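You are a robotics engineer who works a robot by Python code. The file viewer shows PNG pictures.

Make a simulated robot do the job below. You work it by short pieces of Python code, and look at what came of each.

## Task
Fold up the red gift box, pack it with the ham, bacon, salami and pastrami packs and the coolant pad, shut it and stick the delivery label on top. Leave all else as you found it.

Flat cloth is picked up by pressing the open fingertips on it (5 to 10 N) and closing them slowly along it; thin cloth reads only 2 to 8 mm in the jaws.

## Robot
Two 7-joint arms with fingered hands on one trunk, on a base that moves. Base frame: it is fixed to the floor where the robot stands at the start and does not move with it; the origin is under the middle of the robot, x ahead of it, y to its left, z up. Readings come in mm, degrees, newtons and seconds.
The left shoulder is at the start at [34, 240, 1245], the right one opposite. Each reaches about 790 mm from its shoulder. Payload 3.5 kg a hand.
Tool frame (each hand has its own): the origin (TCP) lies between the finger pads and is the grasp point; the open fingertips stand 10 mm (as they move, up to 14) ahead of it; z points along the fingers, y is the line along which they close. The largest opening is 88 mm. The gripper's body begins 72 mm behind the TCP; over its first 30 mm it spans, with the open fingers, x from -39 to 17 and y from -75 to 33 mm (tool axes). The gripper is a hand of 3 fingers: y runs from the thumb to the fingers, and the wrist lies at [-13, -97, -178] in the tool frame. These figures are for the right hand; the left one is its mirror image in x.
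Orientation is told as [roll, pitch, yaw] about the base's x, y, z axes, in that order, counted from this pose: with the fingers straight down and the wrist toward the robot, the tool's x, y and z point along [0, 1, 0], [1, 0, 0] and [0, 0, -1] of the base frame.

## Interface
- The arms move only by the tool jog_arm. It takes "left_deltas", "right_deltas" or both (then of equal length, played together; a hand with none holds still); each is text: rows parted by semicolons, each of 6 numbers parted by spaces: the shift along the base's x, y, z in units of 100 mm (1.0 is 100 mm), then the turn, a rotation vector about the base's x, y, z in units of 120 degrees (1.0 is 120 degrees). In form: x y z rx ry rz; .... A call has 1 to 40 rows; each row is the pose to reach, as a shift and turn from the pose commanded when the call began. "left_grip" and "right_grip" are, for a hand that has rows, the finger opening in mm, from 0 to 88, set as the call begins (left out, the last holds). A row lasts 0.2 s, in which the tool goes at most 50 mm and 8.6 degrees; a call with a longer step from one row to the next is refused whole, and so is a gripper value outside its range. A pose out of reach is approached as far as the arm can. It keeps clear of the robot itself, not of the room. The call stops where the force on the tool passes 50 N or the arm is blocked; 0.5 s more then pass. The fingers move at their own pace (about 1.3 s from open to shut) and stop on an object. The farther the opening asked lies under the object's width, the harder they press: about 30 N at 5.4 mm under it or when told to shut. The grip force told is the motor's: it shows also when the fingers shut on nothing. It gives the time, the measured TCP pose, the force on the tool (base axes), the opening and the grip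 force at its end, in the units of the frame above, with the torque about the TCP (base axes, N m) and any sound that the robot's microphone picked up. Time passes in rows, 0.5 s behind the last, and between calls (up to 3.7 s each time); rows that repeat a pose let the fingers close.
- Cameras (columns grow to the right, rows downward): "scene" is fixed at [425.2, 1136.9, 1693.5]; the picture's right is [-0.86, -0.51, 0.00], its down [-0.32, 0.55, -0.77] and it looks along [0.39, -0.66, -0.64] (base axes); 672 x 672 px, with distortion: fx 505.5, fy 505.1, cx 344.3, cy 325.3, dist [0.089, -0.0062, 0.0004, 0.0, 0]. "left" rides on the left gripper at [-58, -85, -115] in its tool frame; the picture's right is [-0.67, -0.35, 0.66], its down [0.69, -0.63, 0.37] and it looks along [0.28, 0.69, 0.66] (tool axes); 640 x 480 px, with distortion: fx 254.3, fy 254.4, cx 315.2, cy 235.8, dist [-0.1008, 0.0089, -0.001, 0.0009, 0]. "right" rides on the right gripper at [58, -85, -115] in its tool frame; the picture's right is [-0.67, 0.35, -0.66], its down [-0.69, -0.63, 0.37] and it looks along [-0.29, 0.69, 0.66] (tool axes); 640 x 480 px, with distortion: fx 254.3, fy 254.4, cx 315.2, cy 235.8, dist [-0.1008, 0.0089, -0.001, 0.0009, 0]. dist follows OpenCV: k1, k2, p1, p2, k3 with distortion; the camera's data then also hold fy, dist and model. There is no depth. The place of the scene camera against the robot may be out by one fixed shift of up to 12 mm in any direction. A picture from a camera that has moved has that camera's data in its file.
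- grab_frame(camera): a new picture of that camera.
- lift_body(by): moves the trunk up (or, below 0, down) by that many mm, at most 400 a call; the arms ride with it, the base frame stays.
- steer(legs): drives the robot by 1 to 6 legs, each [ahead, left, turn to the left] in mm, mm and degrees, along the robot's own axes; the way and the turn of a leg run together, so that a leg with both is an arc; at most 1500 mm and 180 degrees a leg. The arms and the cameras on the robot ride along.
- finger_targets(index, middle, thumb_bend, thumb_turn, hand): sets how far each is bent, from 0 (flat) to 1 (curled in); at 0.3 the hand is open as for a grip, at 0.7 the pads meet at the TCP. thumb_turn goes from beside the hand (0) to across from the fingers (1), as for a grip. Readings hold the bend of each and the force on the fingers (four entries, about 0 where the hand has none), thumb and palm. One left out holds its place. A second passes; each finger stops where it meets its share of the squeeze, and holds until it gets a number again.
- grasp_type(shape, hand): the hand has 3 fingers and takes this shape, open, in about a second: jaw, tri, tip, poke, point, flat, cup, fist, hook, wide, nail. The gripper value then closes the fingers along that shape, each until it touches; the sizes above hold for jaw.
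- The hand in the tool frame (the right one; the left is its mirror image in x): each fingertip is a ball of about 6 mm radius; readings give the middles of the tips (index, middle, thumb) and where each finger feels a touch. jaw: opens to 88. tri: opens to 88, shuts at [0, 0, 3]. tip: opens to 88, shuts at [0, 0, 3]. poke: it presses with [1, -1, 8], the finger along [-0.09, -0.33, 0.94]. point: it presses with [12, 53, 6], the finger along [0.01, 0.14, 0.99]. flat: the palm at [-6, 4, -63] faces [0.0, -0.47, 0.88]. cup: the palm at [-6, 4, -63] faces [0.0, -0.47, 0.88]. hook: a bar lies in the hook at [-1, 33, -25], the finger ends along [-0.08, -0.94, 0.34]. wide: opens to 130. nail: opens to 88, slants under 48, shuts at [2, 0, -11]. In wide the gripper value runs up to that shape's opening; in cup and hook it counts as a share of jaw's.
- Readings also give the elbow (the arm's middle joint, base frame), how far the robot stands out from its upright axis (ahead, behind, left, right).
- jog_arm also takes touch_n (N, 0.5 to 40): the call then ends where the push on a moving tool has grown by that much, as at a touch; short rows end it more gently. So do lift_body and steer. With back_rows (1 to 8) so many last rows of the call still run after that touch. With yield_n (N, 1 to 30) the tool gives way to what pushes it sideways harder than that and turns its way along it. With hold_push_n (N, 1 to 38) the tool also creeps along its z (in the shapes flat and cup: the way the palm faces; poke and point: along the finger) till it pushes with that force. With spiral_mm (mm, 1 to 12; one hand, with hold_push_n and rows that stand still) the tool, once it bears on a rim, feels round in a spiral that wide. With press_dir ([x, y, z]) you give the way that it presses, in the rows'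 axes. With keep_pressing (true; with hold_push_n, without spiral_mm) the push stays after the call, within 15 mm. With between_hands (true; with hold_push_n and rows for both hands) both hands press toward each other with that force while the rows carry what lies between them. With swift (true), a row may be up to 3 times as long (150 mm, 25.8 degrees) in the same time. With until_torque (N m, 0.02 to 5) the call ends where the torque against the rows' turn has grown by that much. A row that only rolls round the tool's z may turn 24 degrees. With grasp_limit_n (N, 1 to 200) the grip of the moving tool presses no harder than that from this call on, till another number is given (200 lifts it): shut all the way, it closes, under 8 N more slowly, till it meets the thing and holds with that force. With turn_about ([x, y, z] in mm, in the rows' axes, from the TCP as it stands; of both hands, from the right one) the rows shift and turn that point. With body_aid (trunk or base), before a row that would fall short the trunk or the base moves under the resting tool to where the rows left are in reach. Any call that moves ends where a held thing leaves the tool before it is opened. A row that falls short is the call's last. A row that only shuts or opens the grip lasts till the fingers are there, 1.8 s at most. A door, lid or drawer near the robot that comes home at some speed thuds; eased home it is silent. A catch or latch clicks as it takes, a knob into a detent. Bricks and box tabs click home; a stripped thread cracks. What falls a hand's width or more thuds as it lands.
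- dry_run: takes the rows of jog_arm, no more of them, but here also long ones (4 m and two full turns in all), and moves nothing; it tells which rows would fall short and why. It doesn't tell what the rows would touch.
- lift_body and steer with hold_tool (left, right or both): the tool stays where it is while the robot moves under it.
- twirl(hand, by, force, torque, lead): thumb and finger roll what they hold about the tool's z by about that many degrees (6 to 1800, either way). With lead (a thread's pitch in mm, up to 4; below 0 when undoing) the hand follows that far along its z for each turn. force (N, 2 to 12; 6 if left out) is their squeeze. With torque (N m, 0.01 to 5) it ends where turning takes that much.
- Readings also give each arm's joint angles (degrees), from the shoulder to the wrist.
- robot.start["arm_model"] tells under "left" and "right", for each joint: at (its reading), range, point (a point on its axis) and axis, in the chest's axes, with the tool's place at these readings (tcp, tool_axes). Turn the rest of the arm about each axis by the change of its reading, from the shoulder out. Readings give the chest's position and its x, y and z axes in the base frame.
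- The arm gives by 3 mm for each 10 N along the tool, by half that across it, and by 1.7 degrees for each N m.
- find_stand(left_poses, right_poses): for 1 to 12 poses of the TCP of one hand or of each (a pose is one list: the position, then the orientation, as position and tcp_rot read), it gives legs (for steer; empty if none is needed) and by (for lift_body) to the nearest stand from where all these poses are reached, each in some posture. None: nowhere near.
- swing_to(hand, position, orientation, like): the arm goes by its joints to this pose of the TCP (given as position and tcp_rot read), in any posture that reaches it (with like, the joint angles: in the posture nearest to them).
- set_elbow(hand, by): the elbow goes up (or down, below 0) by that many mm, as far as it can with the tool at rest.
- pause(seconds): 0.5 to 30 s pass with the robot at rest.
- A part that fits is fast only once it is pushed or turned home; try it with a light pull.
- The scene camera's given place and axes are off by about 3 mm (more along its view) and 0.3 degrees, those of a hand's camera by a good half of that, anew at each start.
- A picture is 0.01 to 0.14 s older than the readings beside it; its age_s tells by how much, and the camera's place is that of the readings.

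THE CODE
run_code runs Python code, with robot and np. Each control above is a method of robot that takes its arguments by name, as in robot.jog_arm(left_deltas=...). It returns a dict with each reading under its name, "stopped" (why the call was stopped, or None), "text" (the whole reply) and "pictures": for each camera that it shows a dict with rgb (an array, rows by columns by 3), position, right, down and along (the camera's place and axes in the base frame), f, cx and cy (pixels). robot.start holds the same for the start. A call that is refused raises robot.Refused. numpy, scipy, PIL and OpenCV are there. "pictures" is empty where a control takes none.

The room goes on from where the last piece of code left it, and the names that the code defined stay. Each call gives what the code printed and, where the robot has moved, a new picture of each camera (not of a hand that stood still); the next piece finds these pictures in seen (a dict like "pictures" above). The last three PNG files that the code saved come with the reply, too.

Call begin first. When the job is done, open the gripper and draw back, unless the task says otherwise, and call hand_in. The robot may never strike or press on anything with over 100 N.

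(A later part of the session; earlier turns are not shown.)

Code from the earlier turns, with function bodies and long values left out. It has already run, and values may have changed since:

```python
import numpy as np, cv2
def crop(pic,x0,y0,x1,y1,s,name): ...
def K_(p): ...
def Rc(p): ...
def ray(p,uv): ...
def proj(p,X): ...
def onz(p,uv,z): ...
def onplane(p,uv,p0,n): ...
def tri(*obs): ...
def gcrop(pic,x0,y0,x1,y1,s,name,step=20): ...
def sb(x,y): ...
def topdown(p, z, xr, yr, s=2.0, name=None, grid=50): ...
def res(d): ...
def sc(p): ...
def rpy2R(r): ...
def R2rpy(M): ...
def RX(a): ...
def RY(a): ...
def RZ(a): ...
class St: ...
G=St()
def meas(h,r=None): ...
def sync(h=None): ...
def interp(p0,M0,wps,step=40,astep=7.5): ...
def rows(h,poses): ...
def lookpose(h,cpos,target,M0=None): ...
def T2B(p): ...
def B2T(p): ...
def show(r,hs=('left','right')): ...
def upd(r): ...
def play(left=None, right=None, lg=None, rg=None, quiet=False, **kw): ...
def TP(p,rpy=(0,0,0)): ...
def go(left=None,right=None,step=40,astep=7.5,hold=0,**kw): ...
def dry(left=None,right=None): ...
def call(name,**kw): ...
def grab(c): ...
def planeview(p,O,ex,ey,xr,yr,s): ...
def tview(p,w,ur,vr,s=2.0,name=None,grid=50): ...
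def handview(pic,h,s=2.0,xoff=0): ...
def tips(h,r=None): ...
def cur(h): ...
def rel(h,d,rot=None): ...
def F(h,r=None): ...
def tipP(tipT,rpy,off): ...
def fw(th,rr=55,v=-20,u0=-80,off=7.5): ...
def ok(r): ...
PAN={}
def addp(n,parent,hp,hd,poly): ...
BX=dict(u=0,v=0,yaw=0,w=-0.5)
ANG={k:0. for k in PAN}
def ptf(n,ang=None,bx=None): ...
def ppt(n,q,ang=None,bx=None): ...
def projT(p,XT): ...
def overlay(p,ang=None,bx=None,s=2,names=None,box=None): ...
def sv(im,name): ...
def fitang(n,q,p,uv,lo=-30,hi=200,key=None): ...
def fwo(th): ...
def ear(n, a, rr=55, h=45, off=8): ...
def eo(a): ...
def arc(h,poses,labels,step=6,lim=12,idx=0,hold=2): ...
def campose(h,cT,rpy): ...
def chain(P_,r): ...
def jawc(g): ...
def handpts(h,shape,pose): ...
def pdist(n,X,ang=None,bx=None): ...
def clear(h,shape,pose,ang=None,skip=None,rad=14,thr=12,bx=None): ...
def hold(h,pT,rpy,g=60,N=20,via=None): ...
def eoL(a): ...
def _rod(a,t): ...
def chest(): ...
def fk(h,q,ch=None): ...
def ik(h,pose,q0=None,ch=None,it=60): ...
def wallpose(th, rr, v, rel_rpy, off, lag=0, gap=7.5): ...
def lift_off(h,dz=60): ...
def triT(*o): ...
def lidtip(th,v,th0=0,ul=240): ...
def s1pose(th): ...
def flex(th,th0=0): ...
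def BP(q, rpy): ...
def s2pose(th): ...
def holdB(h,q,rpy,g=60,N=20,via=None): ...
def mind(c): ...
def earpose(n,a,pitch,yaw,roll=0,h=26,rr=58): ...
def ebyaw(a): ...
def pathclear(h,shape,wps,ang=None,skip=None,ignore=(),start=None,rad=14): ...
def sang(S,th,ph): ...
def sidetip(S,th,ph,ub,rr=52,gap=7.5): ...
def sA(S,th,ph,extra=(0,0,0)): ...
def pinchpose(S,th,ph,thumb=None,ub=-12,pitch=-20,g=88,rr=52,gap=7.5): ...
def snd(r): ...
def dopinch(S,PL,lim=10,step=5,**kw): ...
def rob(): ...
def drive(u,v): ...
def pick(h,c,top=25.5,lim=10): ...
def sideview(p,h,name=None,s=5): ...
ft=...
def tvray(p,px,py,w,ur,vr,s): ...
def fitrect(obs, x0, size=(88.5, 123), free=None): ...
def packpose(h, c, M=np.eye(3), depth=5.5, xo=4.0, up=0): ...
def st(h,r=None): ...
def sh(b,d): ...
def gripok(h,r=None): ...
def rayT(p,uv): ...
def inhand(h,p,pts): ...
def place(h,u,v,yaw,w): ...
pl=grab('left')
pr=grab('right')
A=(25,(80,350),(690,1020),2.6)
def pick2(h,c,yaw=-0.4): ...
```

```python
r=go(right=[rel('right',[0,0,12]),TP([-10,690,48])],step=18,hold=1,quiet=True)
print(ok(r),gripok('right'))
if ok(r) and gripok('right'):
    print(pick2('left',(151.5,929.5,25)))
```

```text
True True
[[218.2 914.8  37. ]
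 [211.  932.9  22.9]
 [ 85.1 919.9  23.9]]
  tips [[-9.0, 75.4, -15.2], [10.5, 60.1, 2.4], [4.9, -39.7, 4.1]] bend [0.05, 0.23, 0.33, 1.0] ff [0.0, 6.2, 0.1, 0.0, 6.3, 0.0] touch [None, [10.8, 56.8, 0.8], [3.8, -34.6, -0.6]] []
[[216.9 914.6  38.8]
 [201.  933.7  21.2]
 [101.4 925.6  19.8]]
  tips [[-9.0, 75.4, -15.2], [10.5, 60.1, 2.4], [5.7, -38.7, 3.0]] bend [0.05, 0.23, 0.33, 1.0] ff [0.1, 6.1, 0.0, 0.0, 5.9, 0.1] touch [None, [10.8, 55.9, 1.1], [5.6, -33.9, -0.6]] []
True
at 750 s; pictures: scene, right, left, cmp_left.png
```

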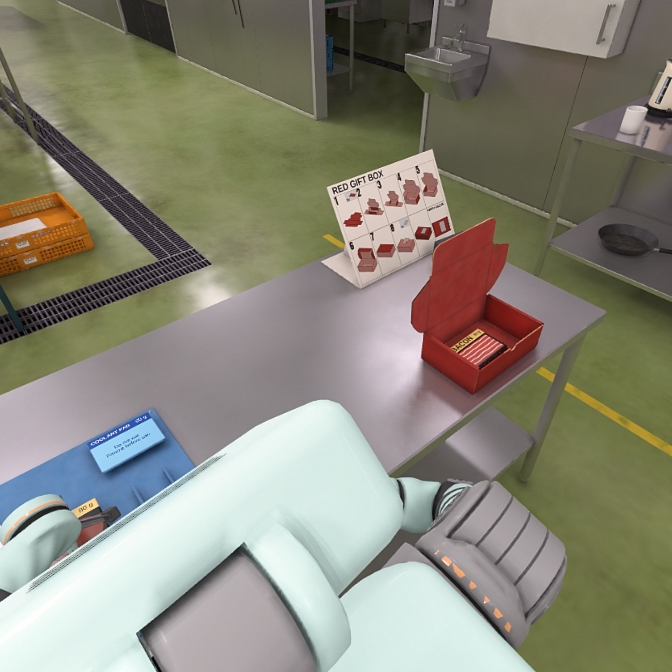

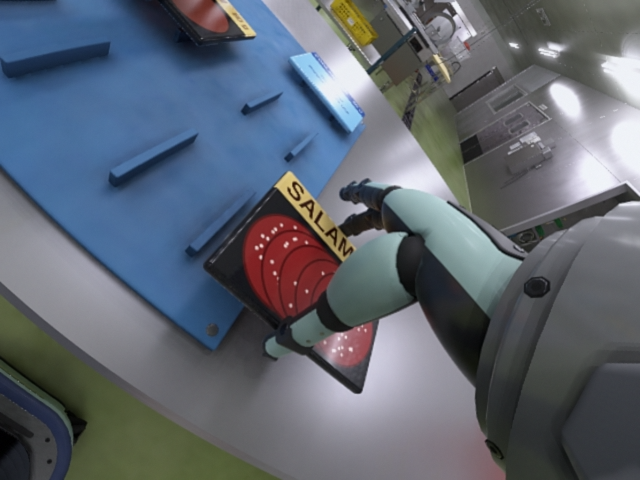

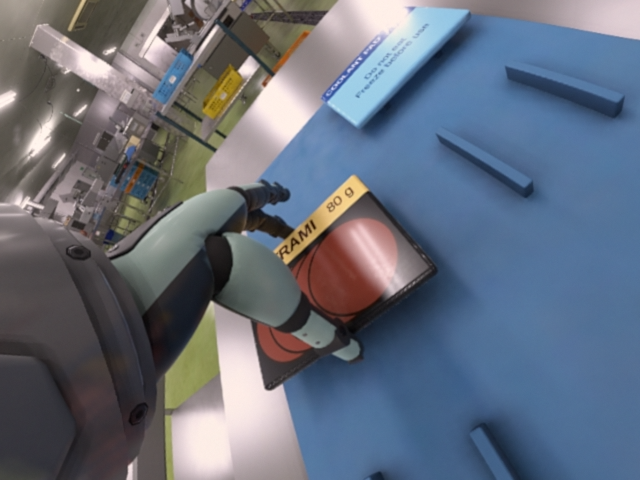

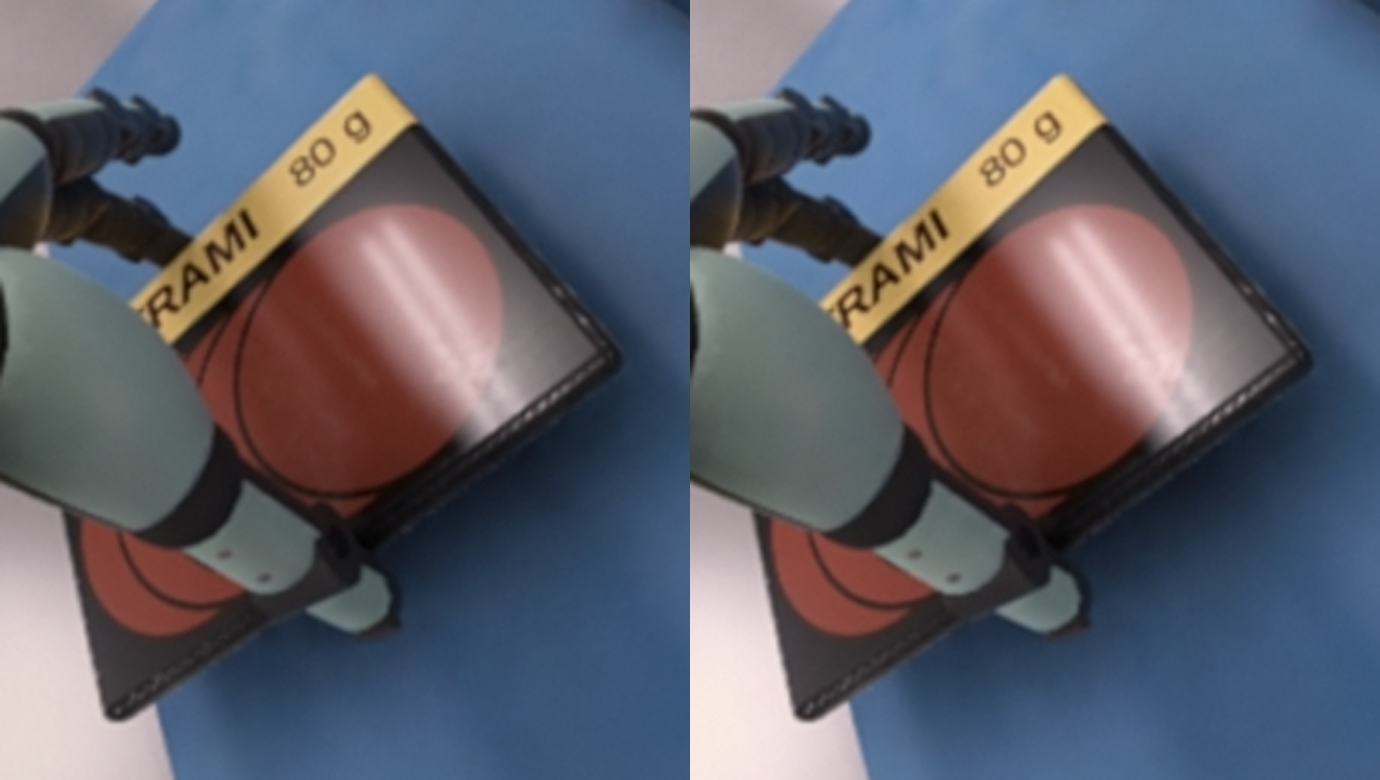

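```python
r=go(left=[rel('left',[0,0,14]),TP([-10,990,50])],step=18,hold=1,quiet=True)
good=ok(r) and gripok('left') and gripok('right')
if good:
    r=drive(-450,415); good=r['stopped'] is None and gripok('left') and gripok('right')
if good:
    pr_,_=cur('right'); r=go(right=TP([-25,pr_[1],120]),step=15,hold=1,quiet=True); good=ok(r) and gripok('right')
if good:
    r=drive(-450,155); good=r['stopped'] is None and gripok('left') and gripok('right')
    print(cur('left')[0],cur('right')[0])
if good:
    print(place('right',-2.5,11,0.5,22))
```

```text
robot (array([-453.4,  416.1]), -0.1999999999999993) None []
robot (array([-448.3,  156.4]), -0.6000000000000014) None []
[-18.5 299.6  52.1] [-21.1   0.9 121.1]
t=763 stopped=None
 R T[-2.2 12.8 21.7] rpyT[0.  0.1 0.7] F_T[ 0.   0.  -0.1] tq[ 0.02  0.05 -0.03] w=102.1 g=7.7
  | left_touch: [-, [11.0, 55.1, 1.1], [4.9, -34.1, -0.3]]
  | right_touch: [-, [-11.0, 56.6, 0.2], [-2.6, -33.2, -2.8]]
[[ 74.3  21.4  37.8]
 [ 58.7   2.   20. ]
 [-40.2   8.5  17.4]]
  tips [[7.7, 76.6, -16.2], [-10.6, 68.8, -1.5], [1.0, -45.2, 3.0]] bend [0.05, 0.17, 0.33, 0.98] ff [0.0, 0.0, 0.1, 0.0, 0.0, 0.0] touch None []
True
at 767 s; pictures: scene, right, left, tv.png
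```

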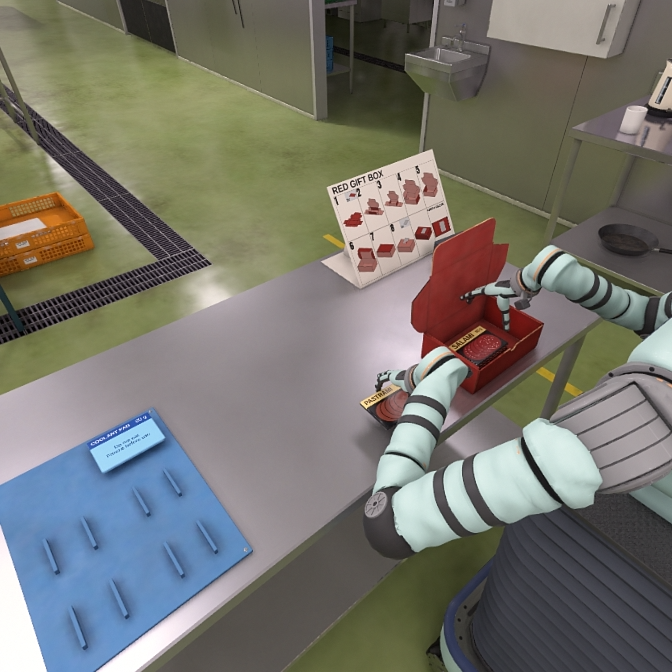

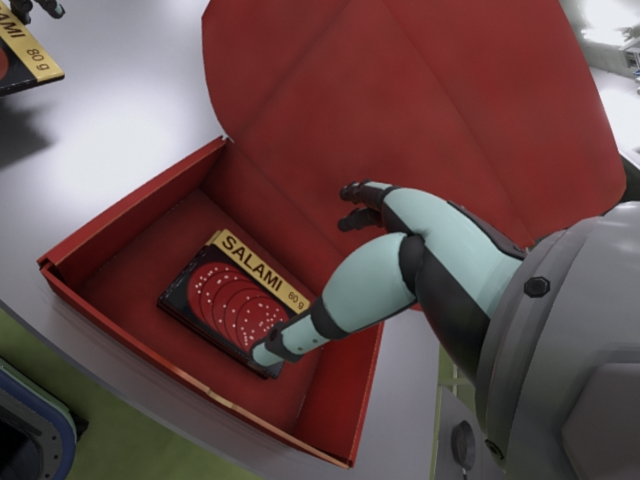

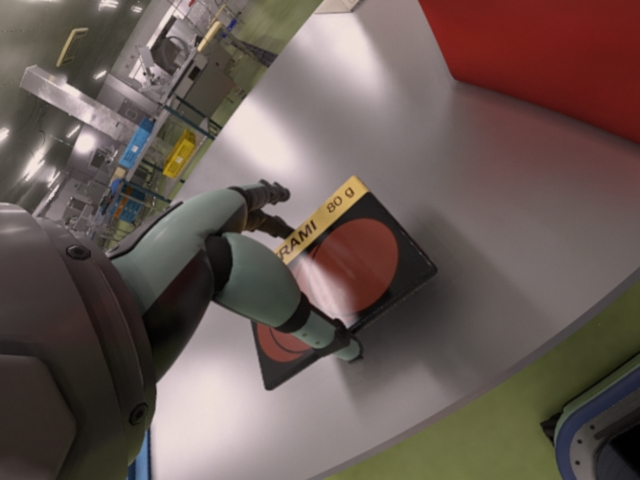

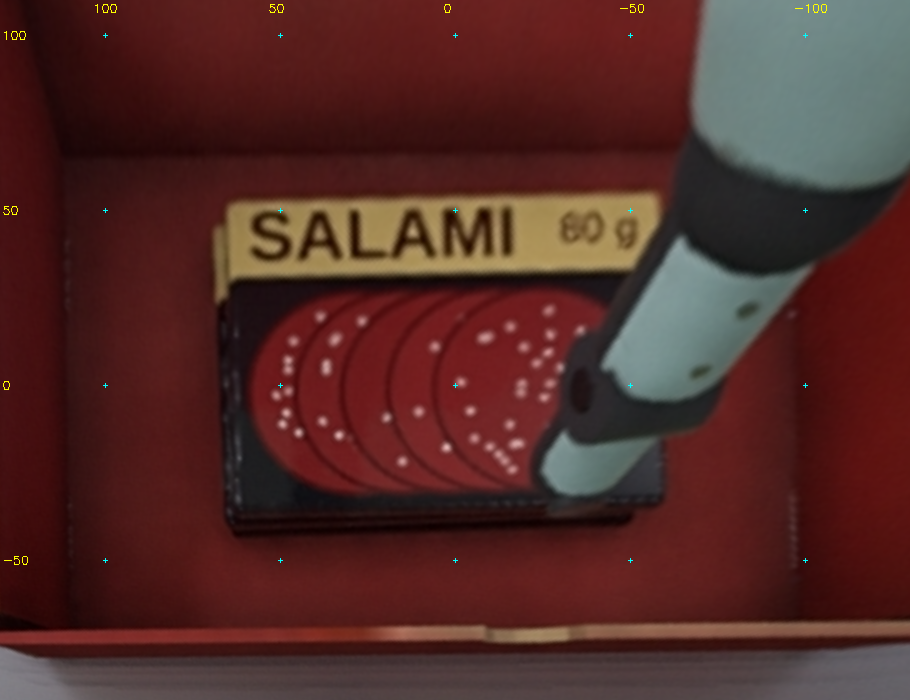

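```python
r=go(left=TP([-25,298,122],(0,0,0)),right=TP([-35,-30,150]),step=15,hold=1,quiet=True)
good=ok(r) and gripok('left')
if good:
    r=drive(-450,-25); good=r['stopped'] is None and gripok('left')
if good:
    r=go(right=TP([-35,-260,150]),step=25,quiet=True)
    r=go(left=TP([-8,-4,118],(0,0,3)),step=15,hold=1,quiet=True); good=ok(r) and gripok('left')
if good:
    print(place('left',-1.5,-7,3.5,29))
```

```text
robot (array([-448.5,  -28.8]), -0.10000000000000142) None []
t=779 stopped=stopped in row 7 (left hand): the force on the tool changed by as much as was asked; the commanded pose now lies on the row's line, as far along as the tool got
 L T[-1.7 -6.1 32.3] rpyT[-0.1  0.2  3.7] F_T[-0.1 -0.3 -0.1] tq[-0.02  0.06  0.01] w=102.7 g=6.5
  | left_touch: [-, [10.6, 55.4, 1.6], [4.6, -34.2, -1.1]]
[[ 74.2 -10.2  47.3]
 [ 57.4   7.9  29.6]
 [-40.7  -2.9  29.4]]
  tips [[-9.0, 75.4, -15.2], [9.8, 68.8, -1.4], [-0.3, -47.0, 1.8]] bend [0.05, 0.17, 0.33, 0.98] ff [0.0, 0.0, 0.1, 0.0, 0.1, 0.0] touch None []
True
at 783 s; pictures: scene, right, left, tv.png
```

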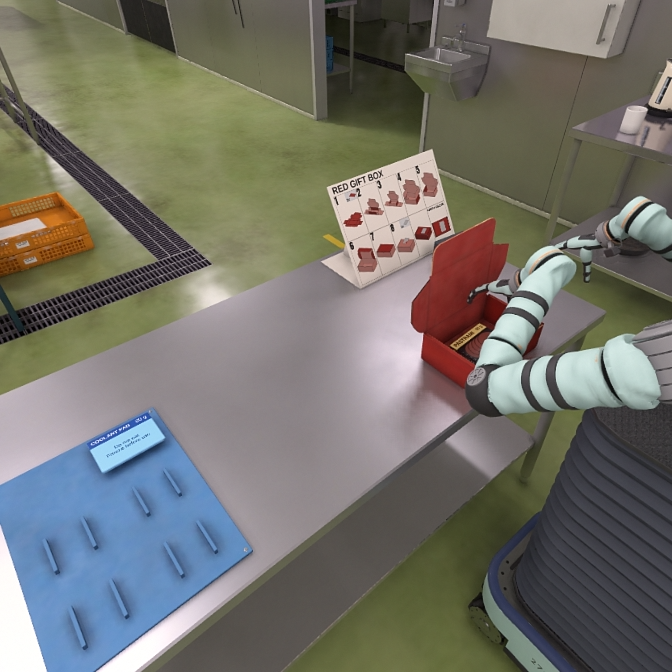

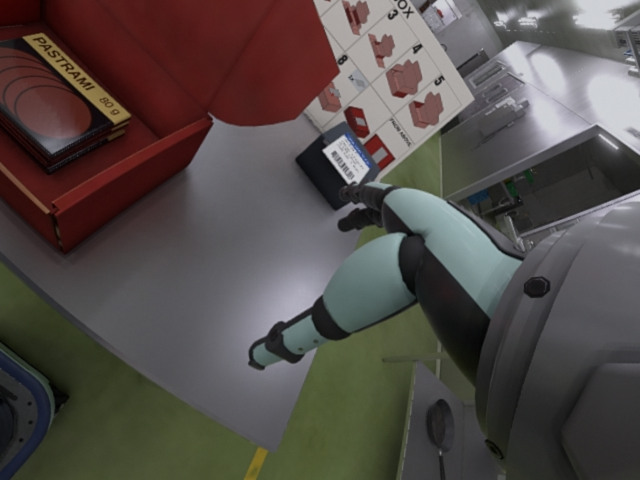

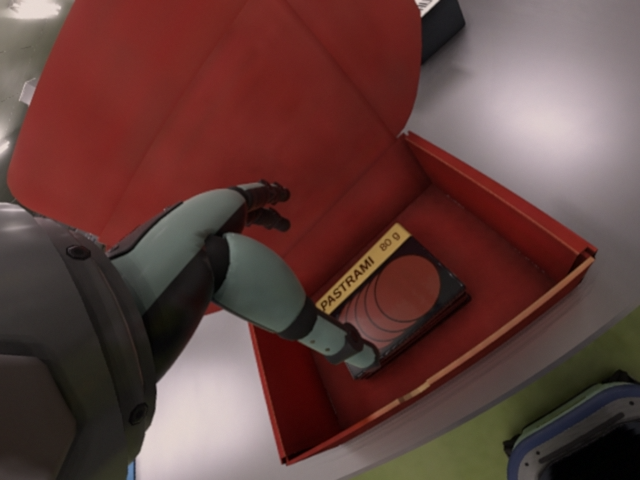

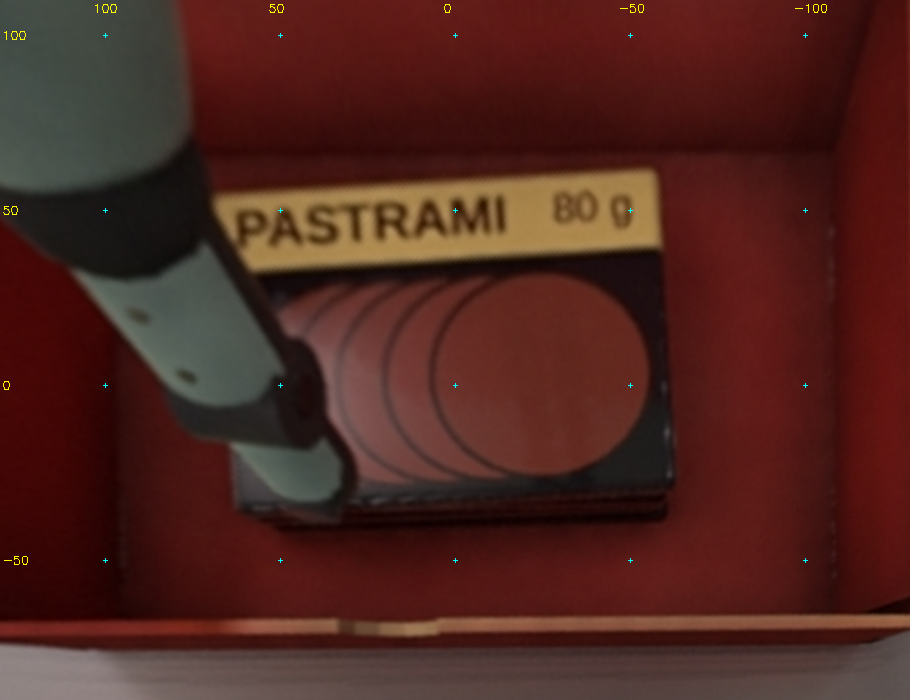

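```python
r=go(left=TP([-30,140,160]),right=TP([-35,-200,150]),step=30,quiet=True)
r=drive(-420,960)
r=ft('right',thumb_bend=0.2,thumb_turn=1.0)
c=(289,779,25);M=RZ(-2.4)
d=dry(right=[packpose('right',c,M,xo=7.5,depth=6,up=80),packpose('right',c,M,xo=7.5,depth=6,up=0)])
print(G.last['stands out'])
```

```text
robot (array([-415.9,  971. ]), 0.0) None []
right hand would fall short: row 2 (row 2: the arm is stretched; short by 14.0 mm and 0.0 degrees; the last pose is in reach with the trunk moved by -100.0 mm; with body_aid the robot looks for a place from which the rows are in reach)
[504.0, 251.0, 493.0, 452.0]
at 791 s; pictures: scene, right, left
```

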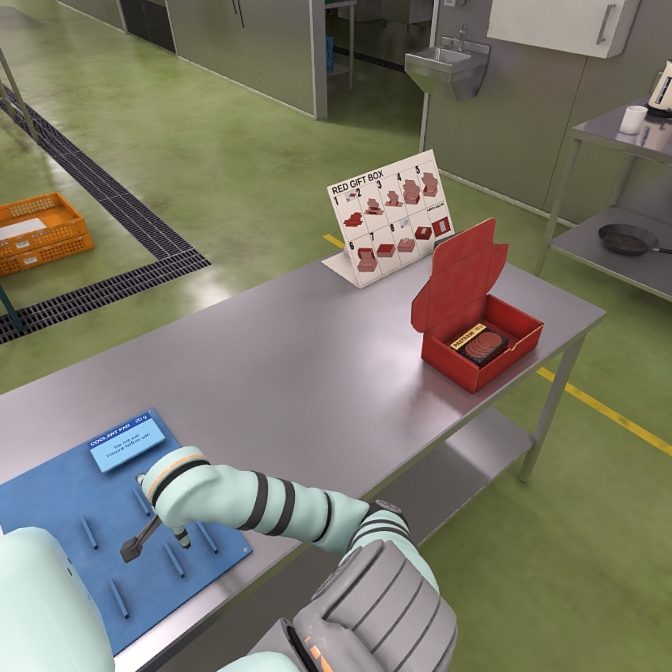

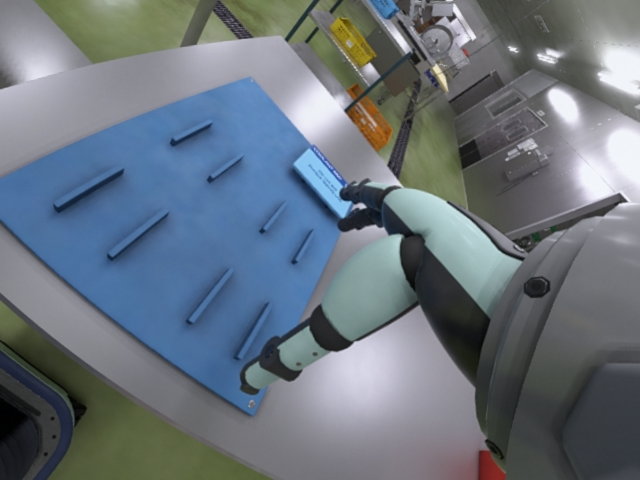

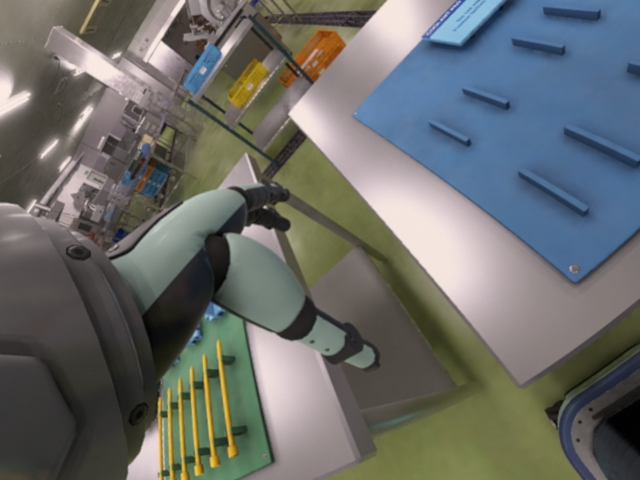

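```python
r=go(left=TP([0,1090,270]),right=TP([60,780,250]),step=30,quiet=True)
print(B2T(r['left_elbow']),B2T(r['right_elbow']))
r=call('lift_body',by=-100)
print(B2T(r['left_elbow']),B2T(r['right_elbow']),r['stands out'])
d=dry(right=[packpose('right',c,M,xo=7.5,depth=6,up=80),packpose('right',c,M,xo=7.5,depth=6,up=0)])
if 'every row' in d['text']:
    r=go(right=TP([270,715,120]),hold=2)
    p=grab('right'); tview(p,25,(220,360),(690,870),4,'tv.png')
```

```text
[-128.8 1362.1  333.5] [-162.7  588.1  241.2]
t=795 stopped=None
 L T[   0.1 1087.1  170.7] rpyT[-0.2 -0.1 -0.1] F_T[ 0.1 -0.3 -0.7] tq[ 0.01 -0.02  0.03] w=109.9 g=0.0
 R T[ 60.5 777.8 151.3] rpyT[ 0.3  0.3 -0.2] F_T[ 0.5 -0.5 -0.4] tq[ 0.03 -0.01  0.01] w=119.9 g=0.1
[-103.2 1386.3  364.6] [-139.3  499.   279.1] [565.0, 251.0, 487.0, 530.0]
every row is in reach
t=797 stopped=None
 R T[269.6 714.  117.2] rpyT[-0.2 -0.4  0.4] F_T[0.  0.2 0.2] tq[ 0.06 -0.01 -0.02] w=119.9 g=0.0
at 797 s; pictures: scene, right, left, tv.png
```

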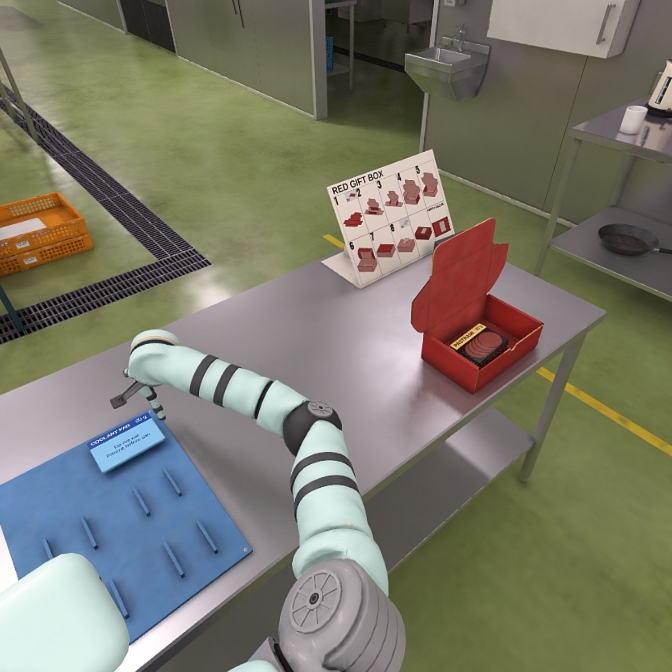

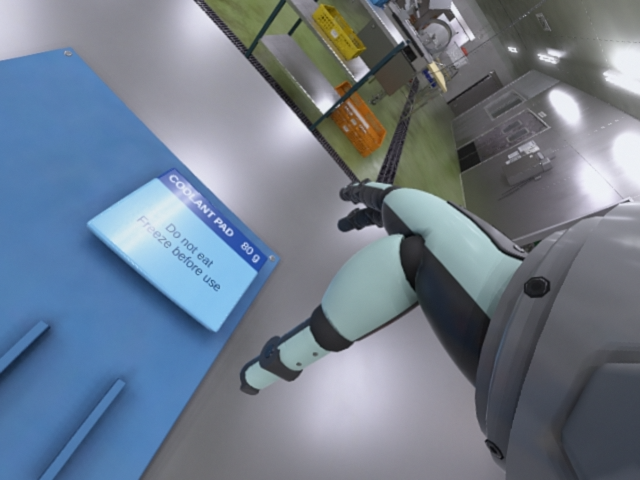

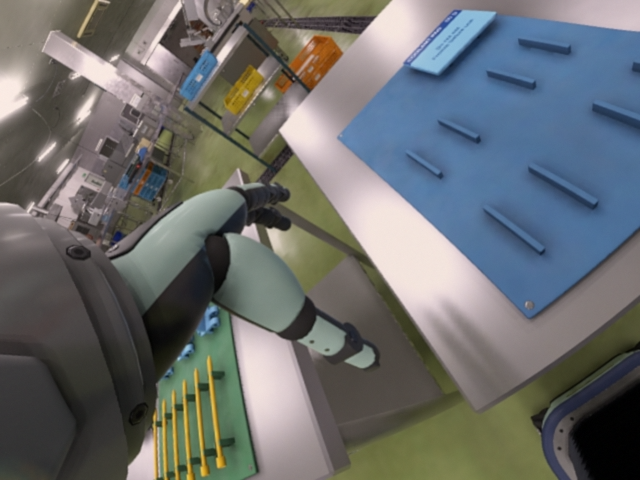

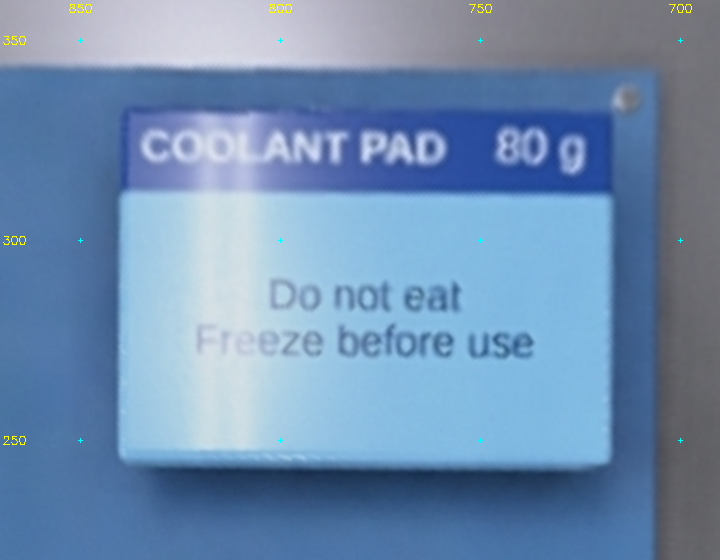

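```python
print(pick2('right',(290.5,778.5,25)))
```

```text
[[358.3 791.8  36.1]
 [349.9 773.7  21.4]
 [224.3 790.2  20.7]]
  tips [[7.7, 76.6, -16.2], [-11.5, 61.7, 2.1], [4.1, -37.1, 5.4]] bend [0.05, 0.22, 0.33, 0.97] ff [0.0, 7.3, 0.0, 0.1, 7.1, 0.0] touch [None, [-10.2, 57.6, -1.0], [4.4, -30.7, -4.7]] []
[[358.7 791.9  36.3]
 [343.2 773.2  18. ]
 [245.1 792.4  14.1]]
  tips [[7.7, 76.6, -16.2], [-11.5, 61.0, 1.6], [4.8, -36.8, 4.9]] bend [0.05, 0.22, 0.33, 0.97] ff [0.0, 7.2, 0.1, 0.1, 7.0, 0.0] touch [None, [-10.7, 57.7, 0.6], [3.4, -32.0, -3.8]] []
True
at 806 s; pictures: scene, right, cmp_right.png
```

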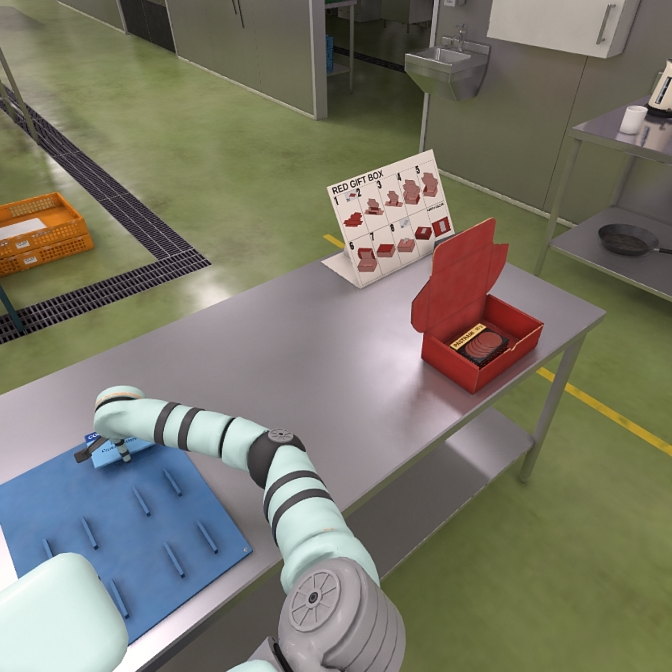

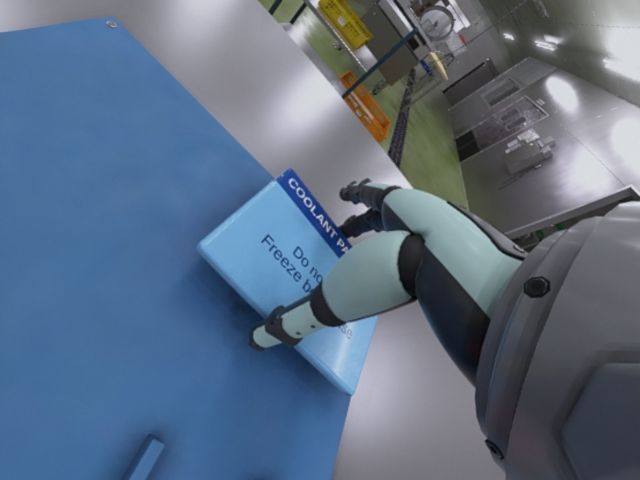

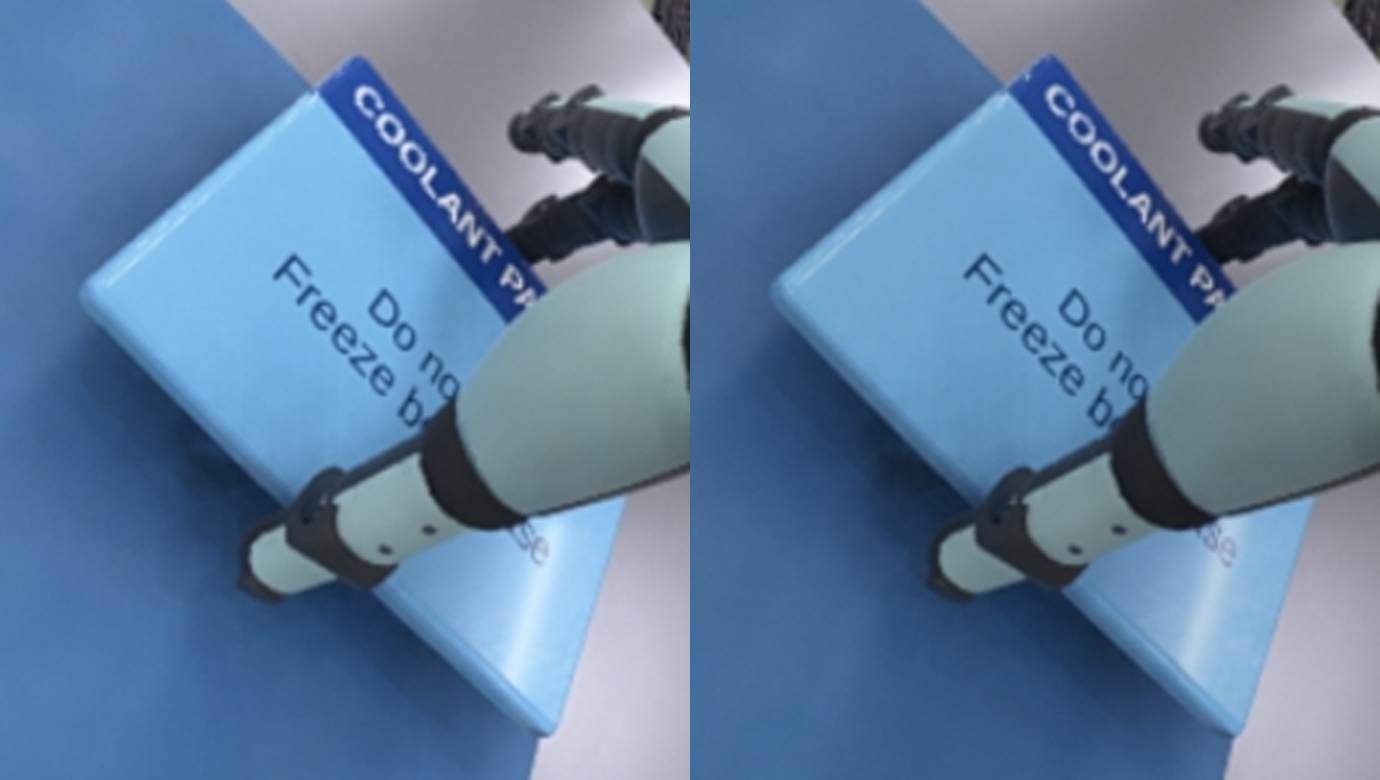

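```python
r=go(right=[rel('right',[0,0,15]),TP([20,810,50],(0,0,2))],step=18,hold=1,quiet=True)
good=ok(r) and gripok('right')
if good:
    r=call('lift_body',by=100,hold_tool='both'); good=r['stopped'] is None and gripok('right')
if good:
    r=drive(-450,420); good=r['stopped'] is None and gripok('right')
    print(cur('left')[0],cur('right')[0])
if good:
    pr_,_=cur('right'); r=go(right=TP([-25,pr_[1],120],(0,0,2)),step=15,hold=1,quiet=True); good=ok(r) and gripok('right')
if good:
    r=drive(-450,165); good=r['stopped'] is None and gripok('right')
    print(cur('left')[0],cur('right')[0])
    inhand('right',grab('right'),{0:(289.5,168),3:(198,246),2:(353,391)})
```

```text
t=812 stopped=None
 L T[   0.8 1087.   169.6] rpyT[-0.3  0.  -0.1] F_T[ 0.2 -0.2 -0.2] tq[ 0.   -0.01  0.01] w=109.9 g=0.0
 R T[ 19.1 810.8  47.9] rpyT[-0.3 -0.1  2.3] F_T[-0.2 -0.5 -0.6] tq[ 0.03 -0.03 -0.02] w=101.0 g=7.1
  | right_touch: [-, [-11.2, 57.3, 0.8], [5.7, -32.4, -3.1]]
robot (array([-455.6,  420.6]), -0.1999999999999993) None []
[-33.5 541.8 169.8] [-14.7 265.8  47.4]
robot (array([-449.9,  166. ]), 0.0) None []
[-27.7 287.4 170.1] [-18.8   9.7 120.8]
centre-TCP [15.  -3.3 -1.6] yaw -2.1 roll 0.1 pitch 3.4 1.864464138634503e-11
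at 820 s; pictures: scene, right, left
```

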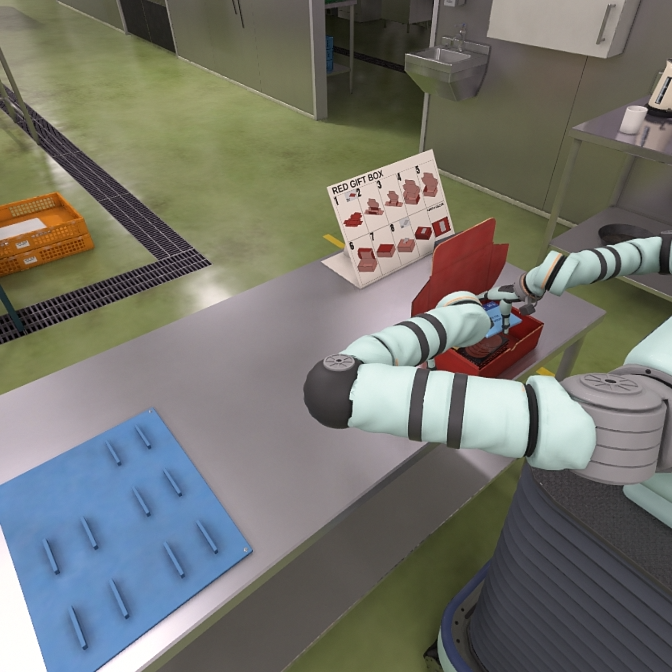

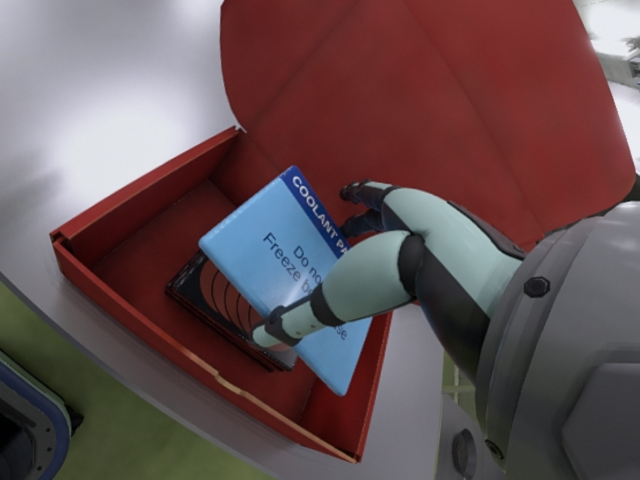

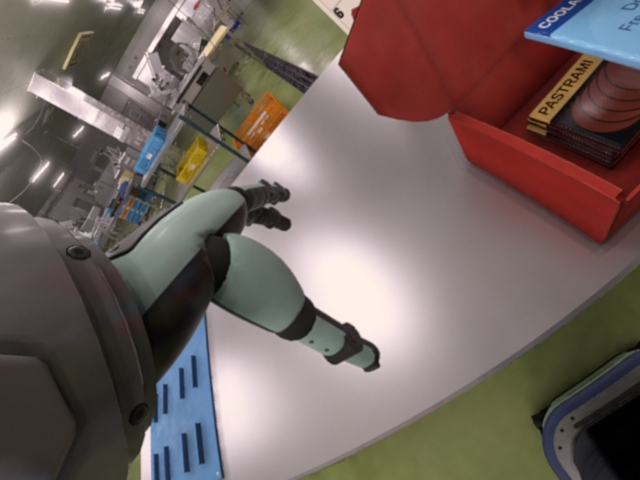

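```python
print(place('right',-2.5,6,5.5,39))
```

```text
t=823 stopped=None
 R T[-2.7 10.  39. ] rpyT[0.  0.1 5.3] F_T[-0.2  1.5 -1.3] tq[-0.01  0.04 -0.02] w=101.1 g=6.8
  | right_touch: [-, [-11.7, 56.6, 0.0], [4.8, -32.8, -1.1]]
[[ 72.9  24.7  55.1]
 [ 59.4   4.6  36.5]
 [-39.8  11.4  34.2]]
  tips [[7.7, 76.6, -16.2], [-10.0, 69.1, -1.0], [1.6, -43.4, 3.7]] bend [0.05, 0.17, 0.33, 0.98] ff [0.0, 0.1, 0.1, 0.0, 0.0, 0.0] touch None []
True
at 828 s; pictures: scene, right, tv.png
```

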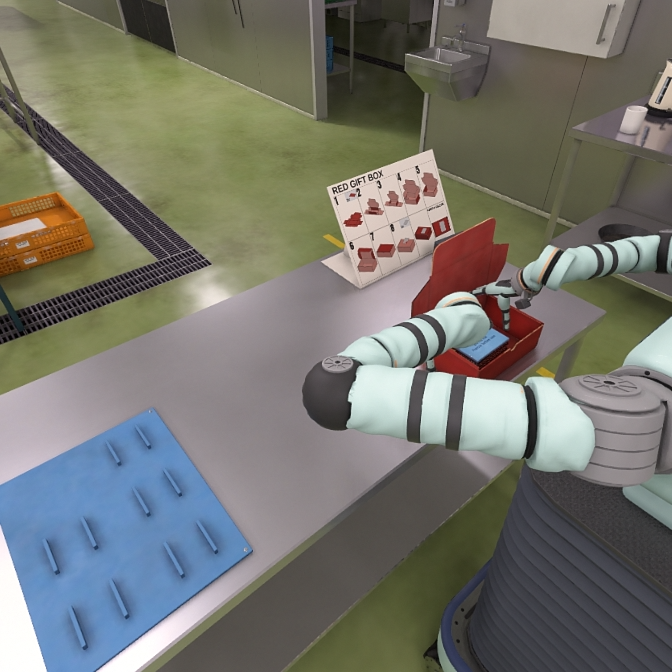

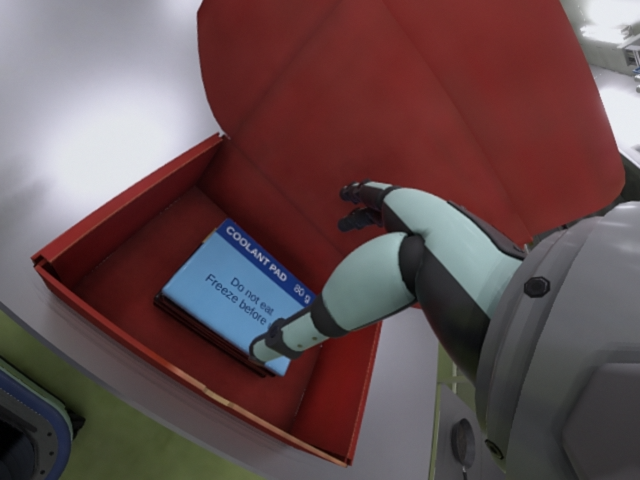

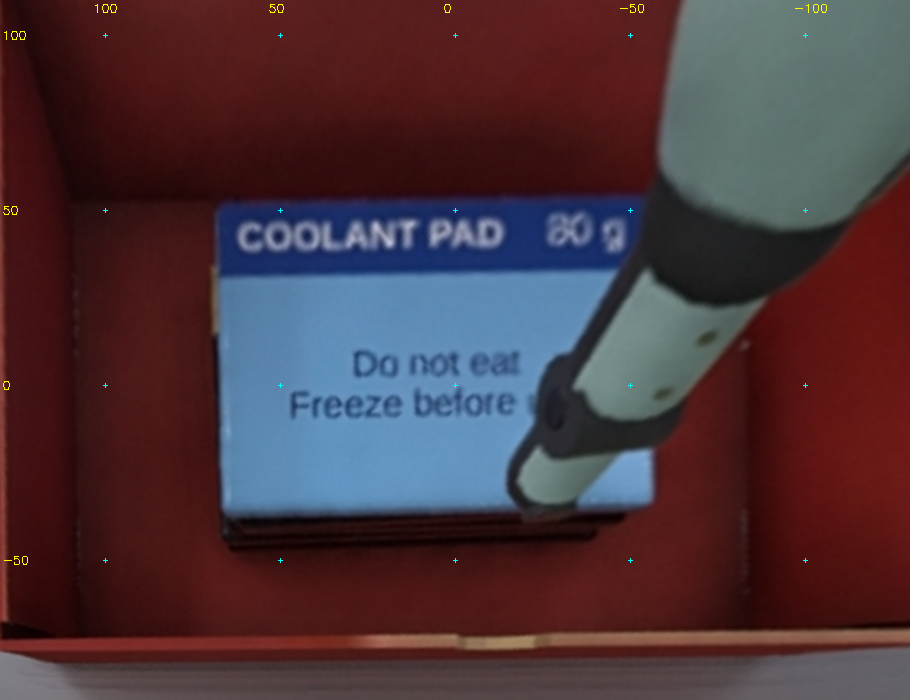

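```python
r=go(left=TP([-35,330,200]),right=TP([-35,-30,200]),step=30,quiet=True)
r=drive(-450,0)
print(ANG,BX)
for k in ['lid','tuck','dustL','dustR','front','back']: print(k,PAN[k])
R_=campose('right',(130,-290,290),(0,-15,10)); print(B2T(R_[0]))
print(pathclear('right','pk',[TP([0,-290,220]),R_]))
d=dry(right=[TP([0,-290,220]),R_])
if 'every row' in d['text']:
    r=go(right=[TP([0,-290,220]),R_],hold=2)
    p=grab('right'); sv(cv2.resize(p['rgb'],None,fx=2.2,fy=2.2,interpolation=cv2.INTER_CUBIC),'r.png')
```

```text
robot (array([-444.5,    0.7]), 0.10000000000000142) None []
{'base': 0.0, 'front': 88, 'back': 88, 'lid': 0, 'tuck': 0.0, 'efL': 90, 'ebL': 90, 'sideL': 90, 'spL': 90, 'inL': 90, 'dustL': 6, 'efR': 90, 'ebR': 90, 'sideR': 90, 'spR': 90, 'inR': 90, 'dustR': 0} {'u': 10, 'v': 1, 'yaw': -0.1, 'w': -0.5}
lid ('back', array([159.,   0.,   0.]), array([ 0., -1.,  0.]), array([[ 159., -112.,    0.],
       [ 312., -112.,    0.],
       [ 312.,  112.,    0.],
       [ 159.,  112.,    0.]]))
tuck ('lid', array([312.,   0.,   0.]), array([ 0., -1.,  0.]), array([[ 312., -108.,    0.],
       [ 372., -106.,    0.],
       [ 383.,  -95.,    0.],
       [ 383.,   95.,    0.],
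       [ 372.,  106.,    0.],
       [ 312.,  108.,    0.]]))
dustL ('lid', array([  0., 112.,   0.]), array([1., 0., 0.]), array([[161., 112.,   0.],
       [166., 130.,   0.],
       [185., 153.,   0.],
       [225., 181.,   0.],
       [281., 181.,   0.],
       [303., 112.,   0.]]))
dustR ('lid', array([   0., -112.,    0.]), array([-1.,  0.,  0.]), array([[ 161., -112.,    0.],
       [ 166., -130.,    0.],
       [ 185., -153.,    0.],
       [ 225., -181.,    0.],
       [ 281., -181.,    0.],
       [ 303., -112.,    0.]]))
front ('base', array([-80.,   0.,   0.]), array([0., 1., 0.]), array([[ -80. , -120.5,    0. ],
       [-158. , -120.5,    0. ],
       [-158. ,  -10. ,    0. ],
       [-149. ,    0. ,    0. ],
       [-158. ,   10. ,    0. ],
       [-158. ,  120.5,    0. ],
       [ -80. ,  120.5,    0. ]]))
back ('base', array([80.,  0.,  0.]), array([ 0., -1.,  0.]), array([[  80. , -120.5,    0. ],
       [ 159. , -120.5,    0. ],
       [ 159. ,  120.5,    0. ],
       [  80. ,  120.5,    0. ]]))
[ 250.2 -327.7  200.9]
(99, None, None)
every row is in reach
t=833 stopped=None
 R T[ 249.5 -326.4  199.8] rpyT[ -0.1 -14.9   9.5] F_T[-0.4  0.6  0.5] tq[0.   0.02 0.03] w=107.0 g=0.2
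at 833 s; pictures: scene, right, left, r.png
```

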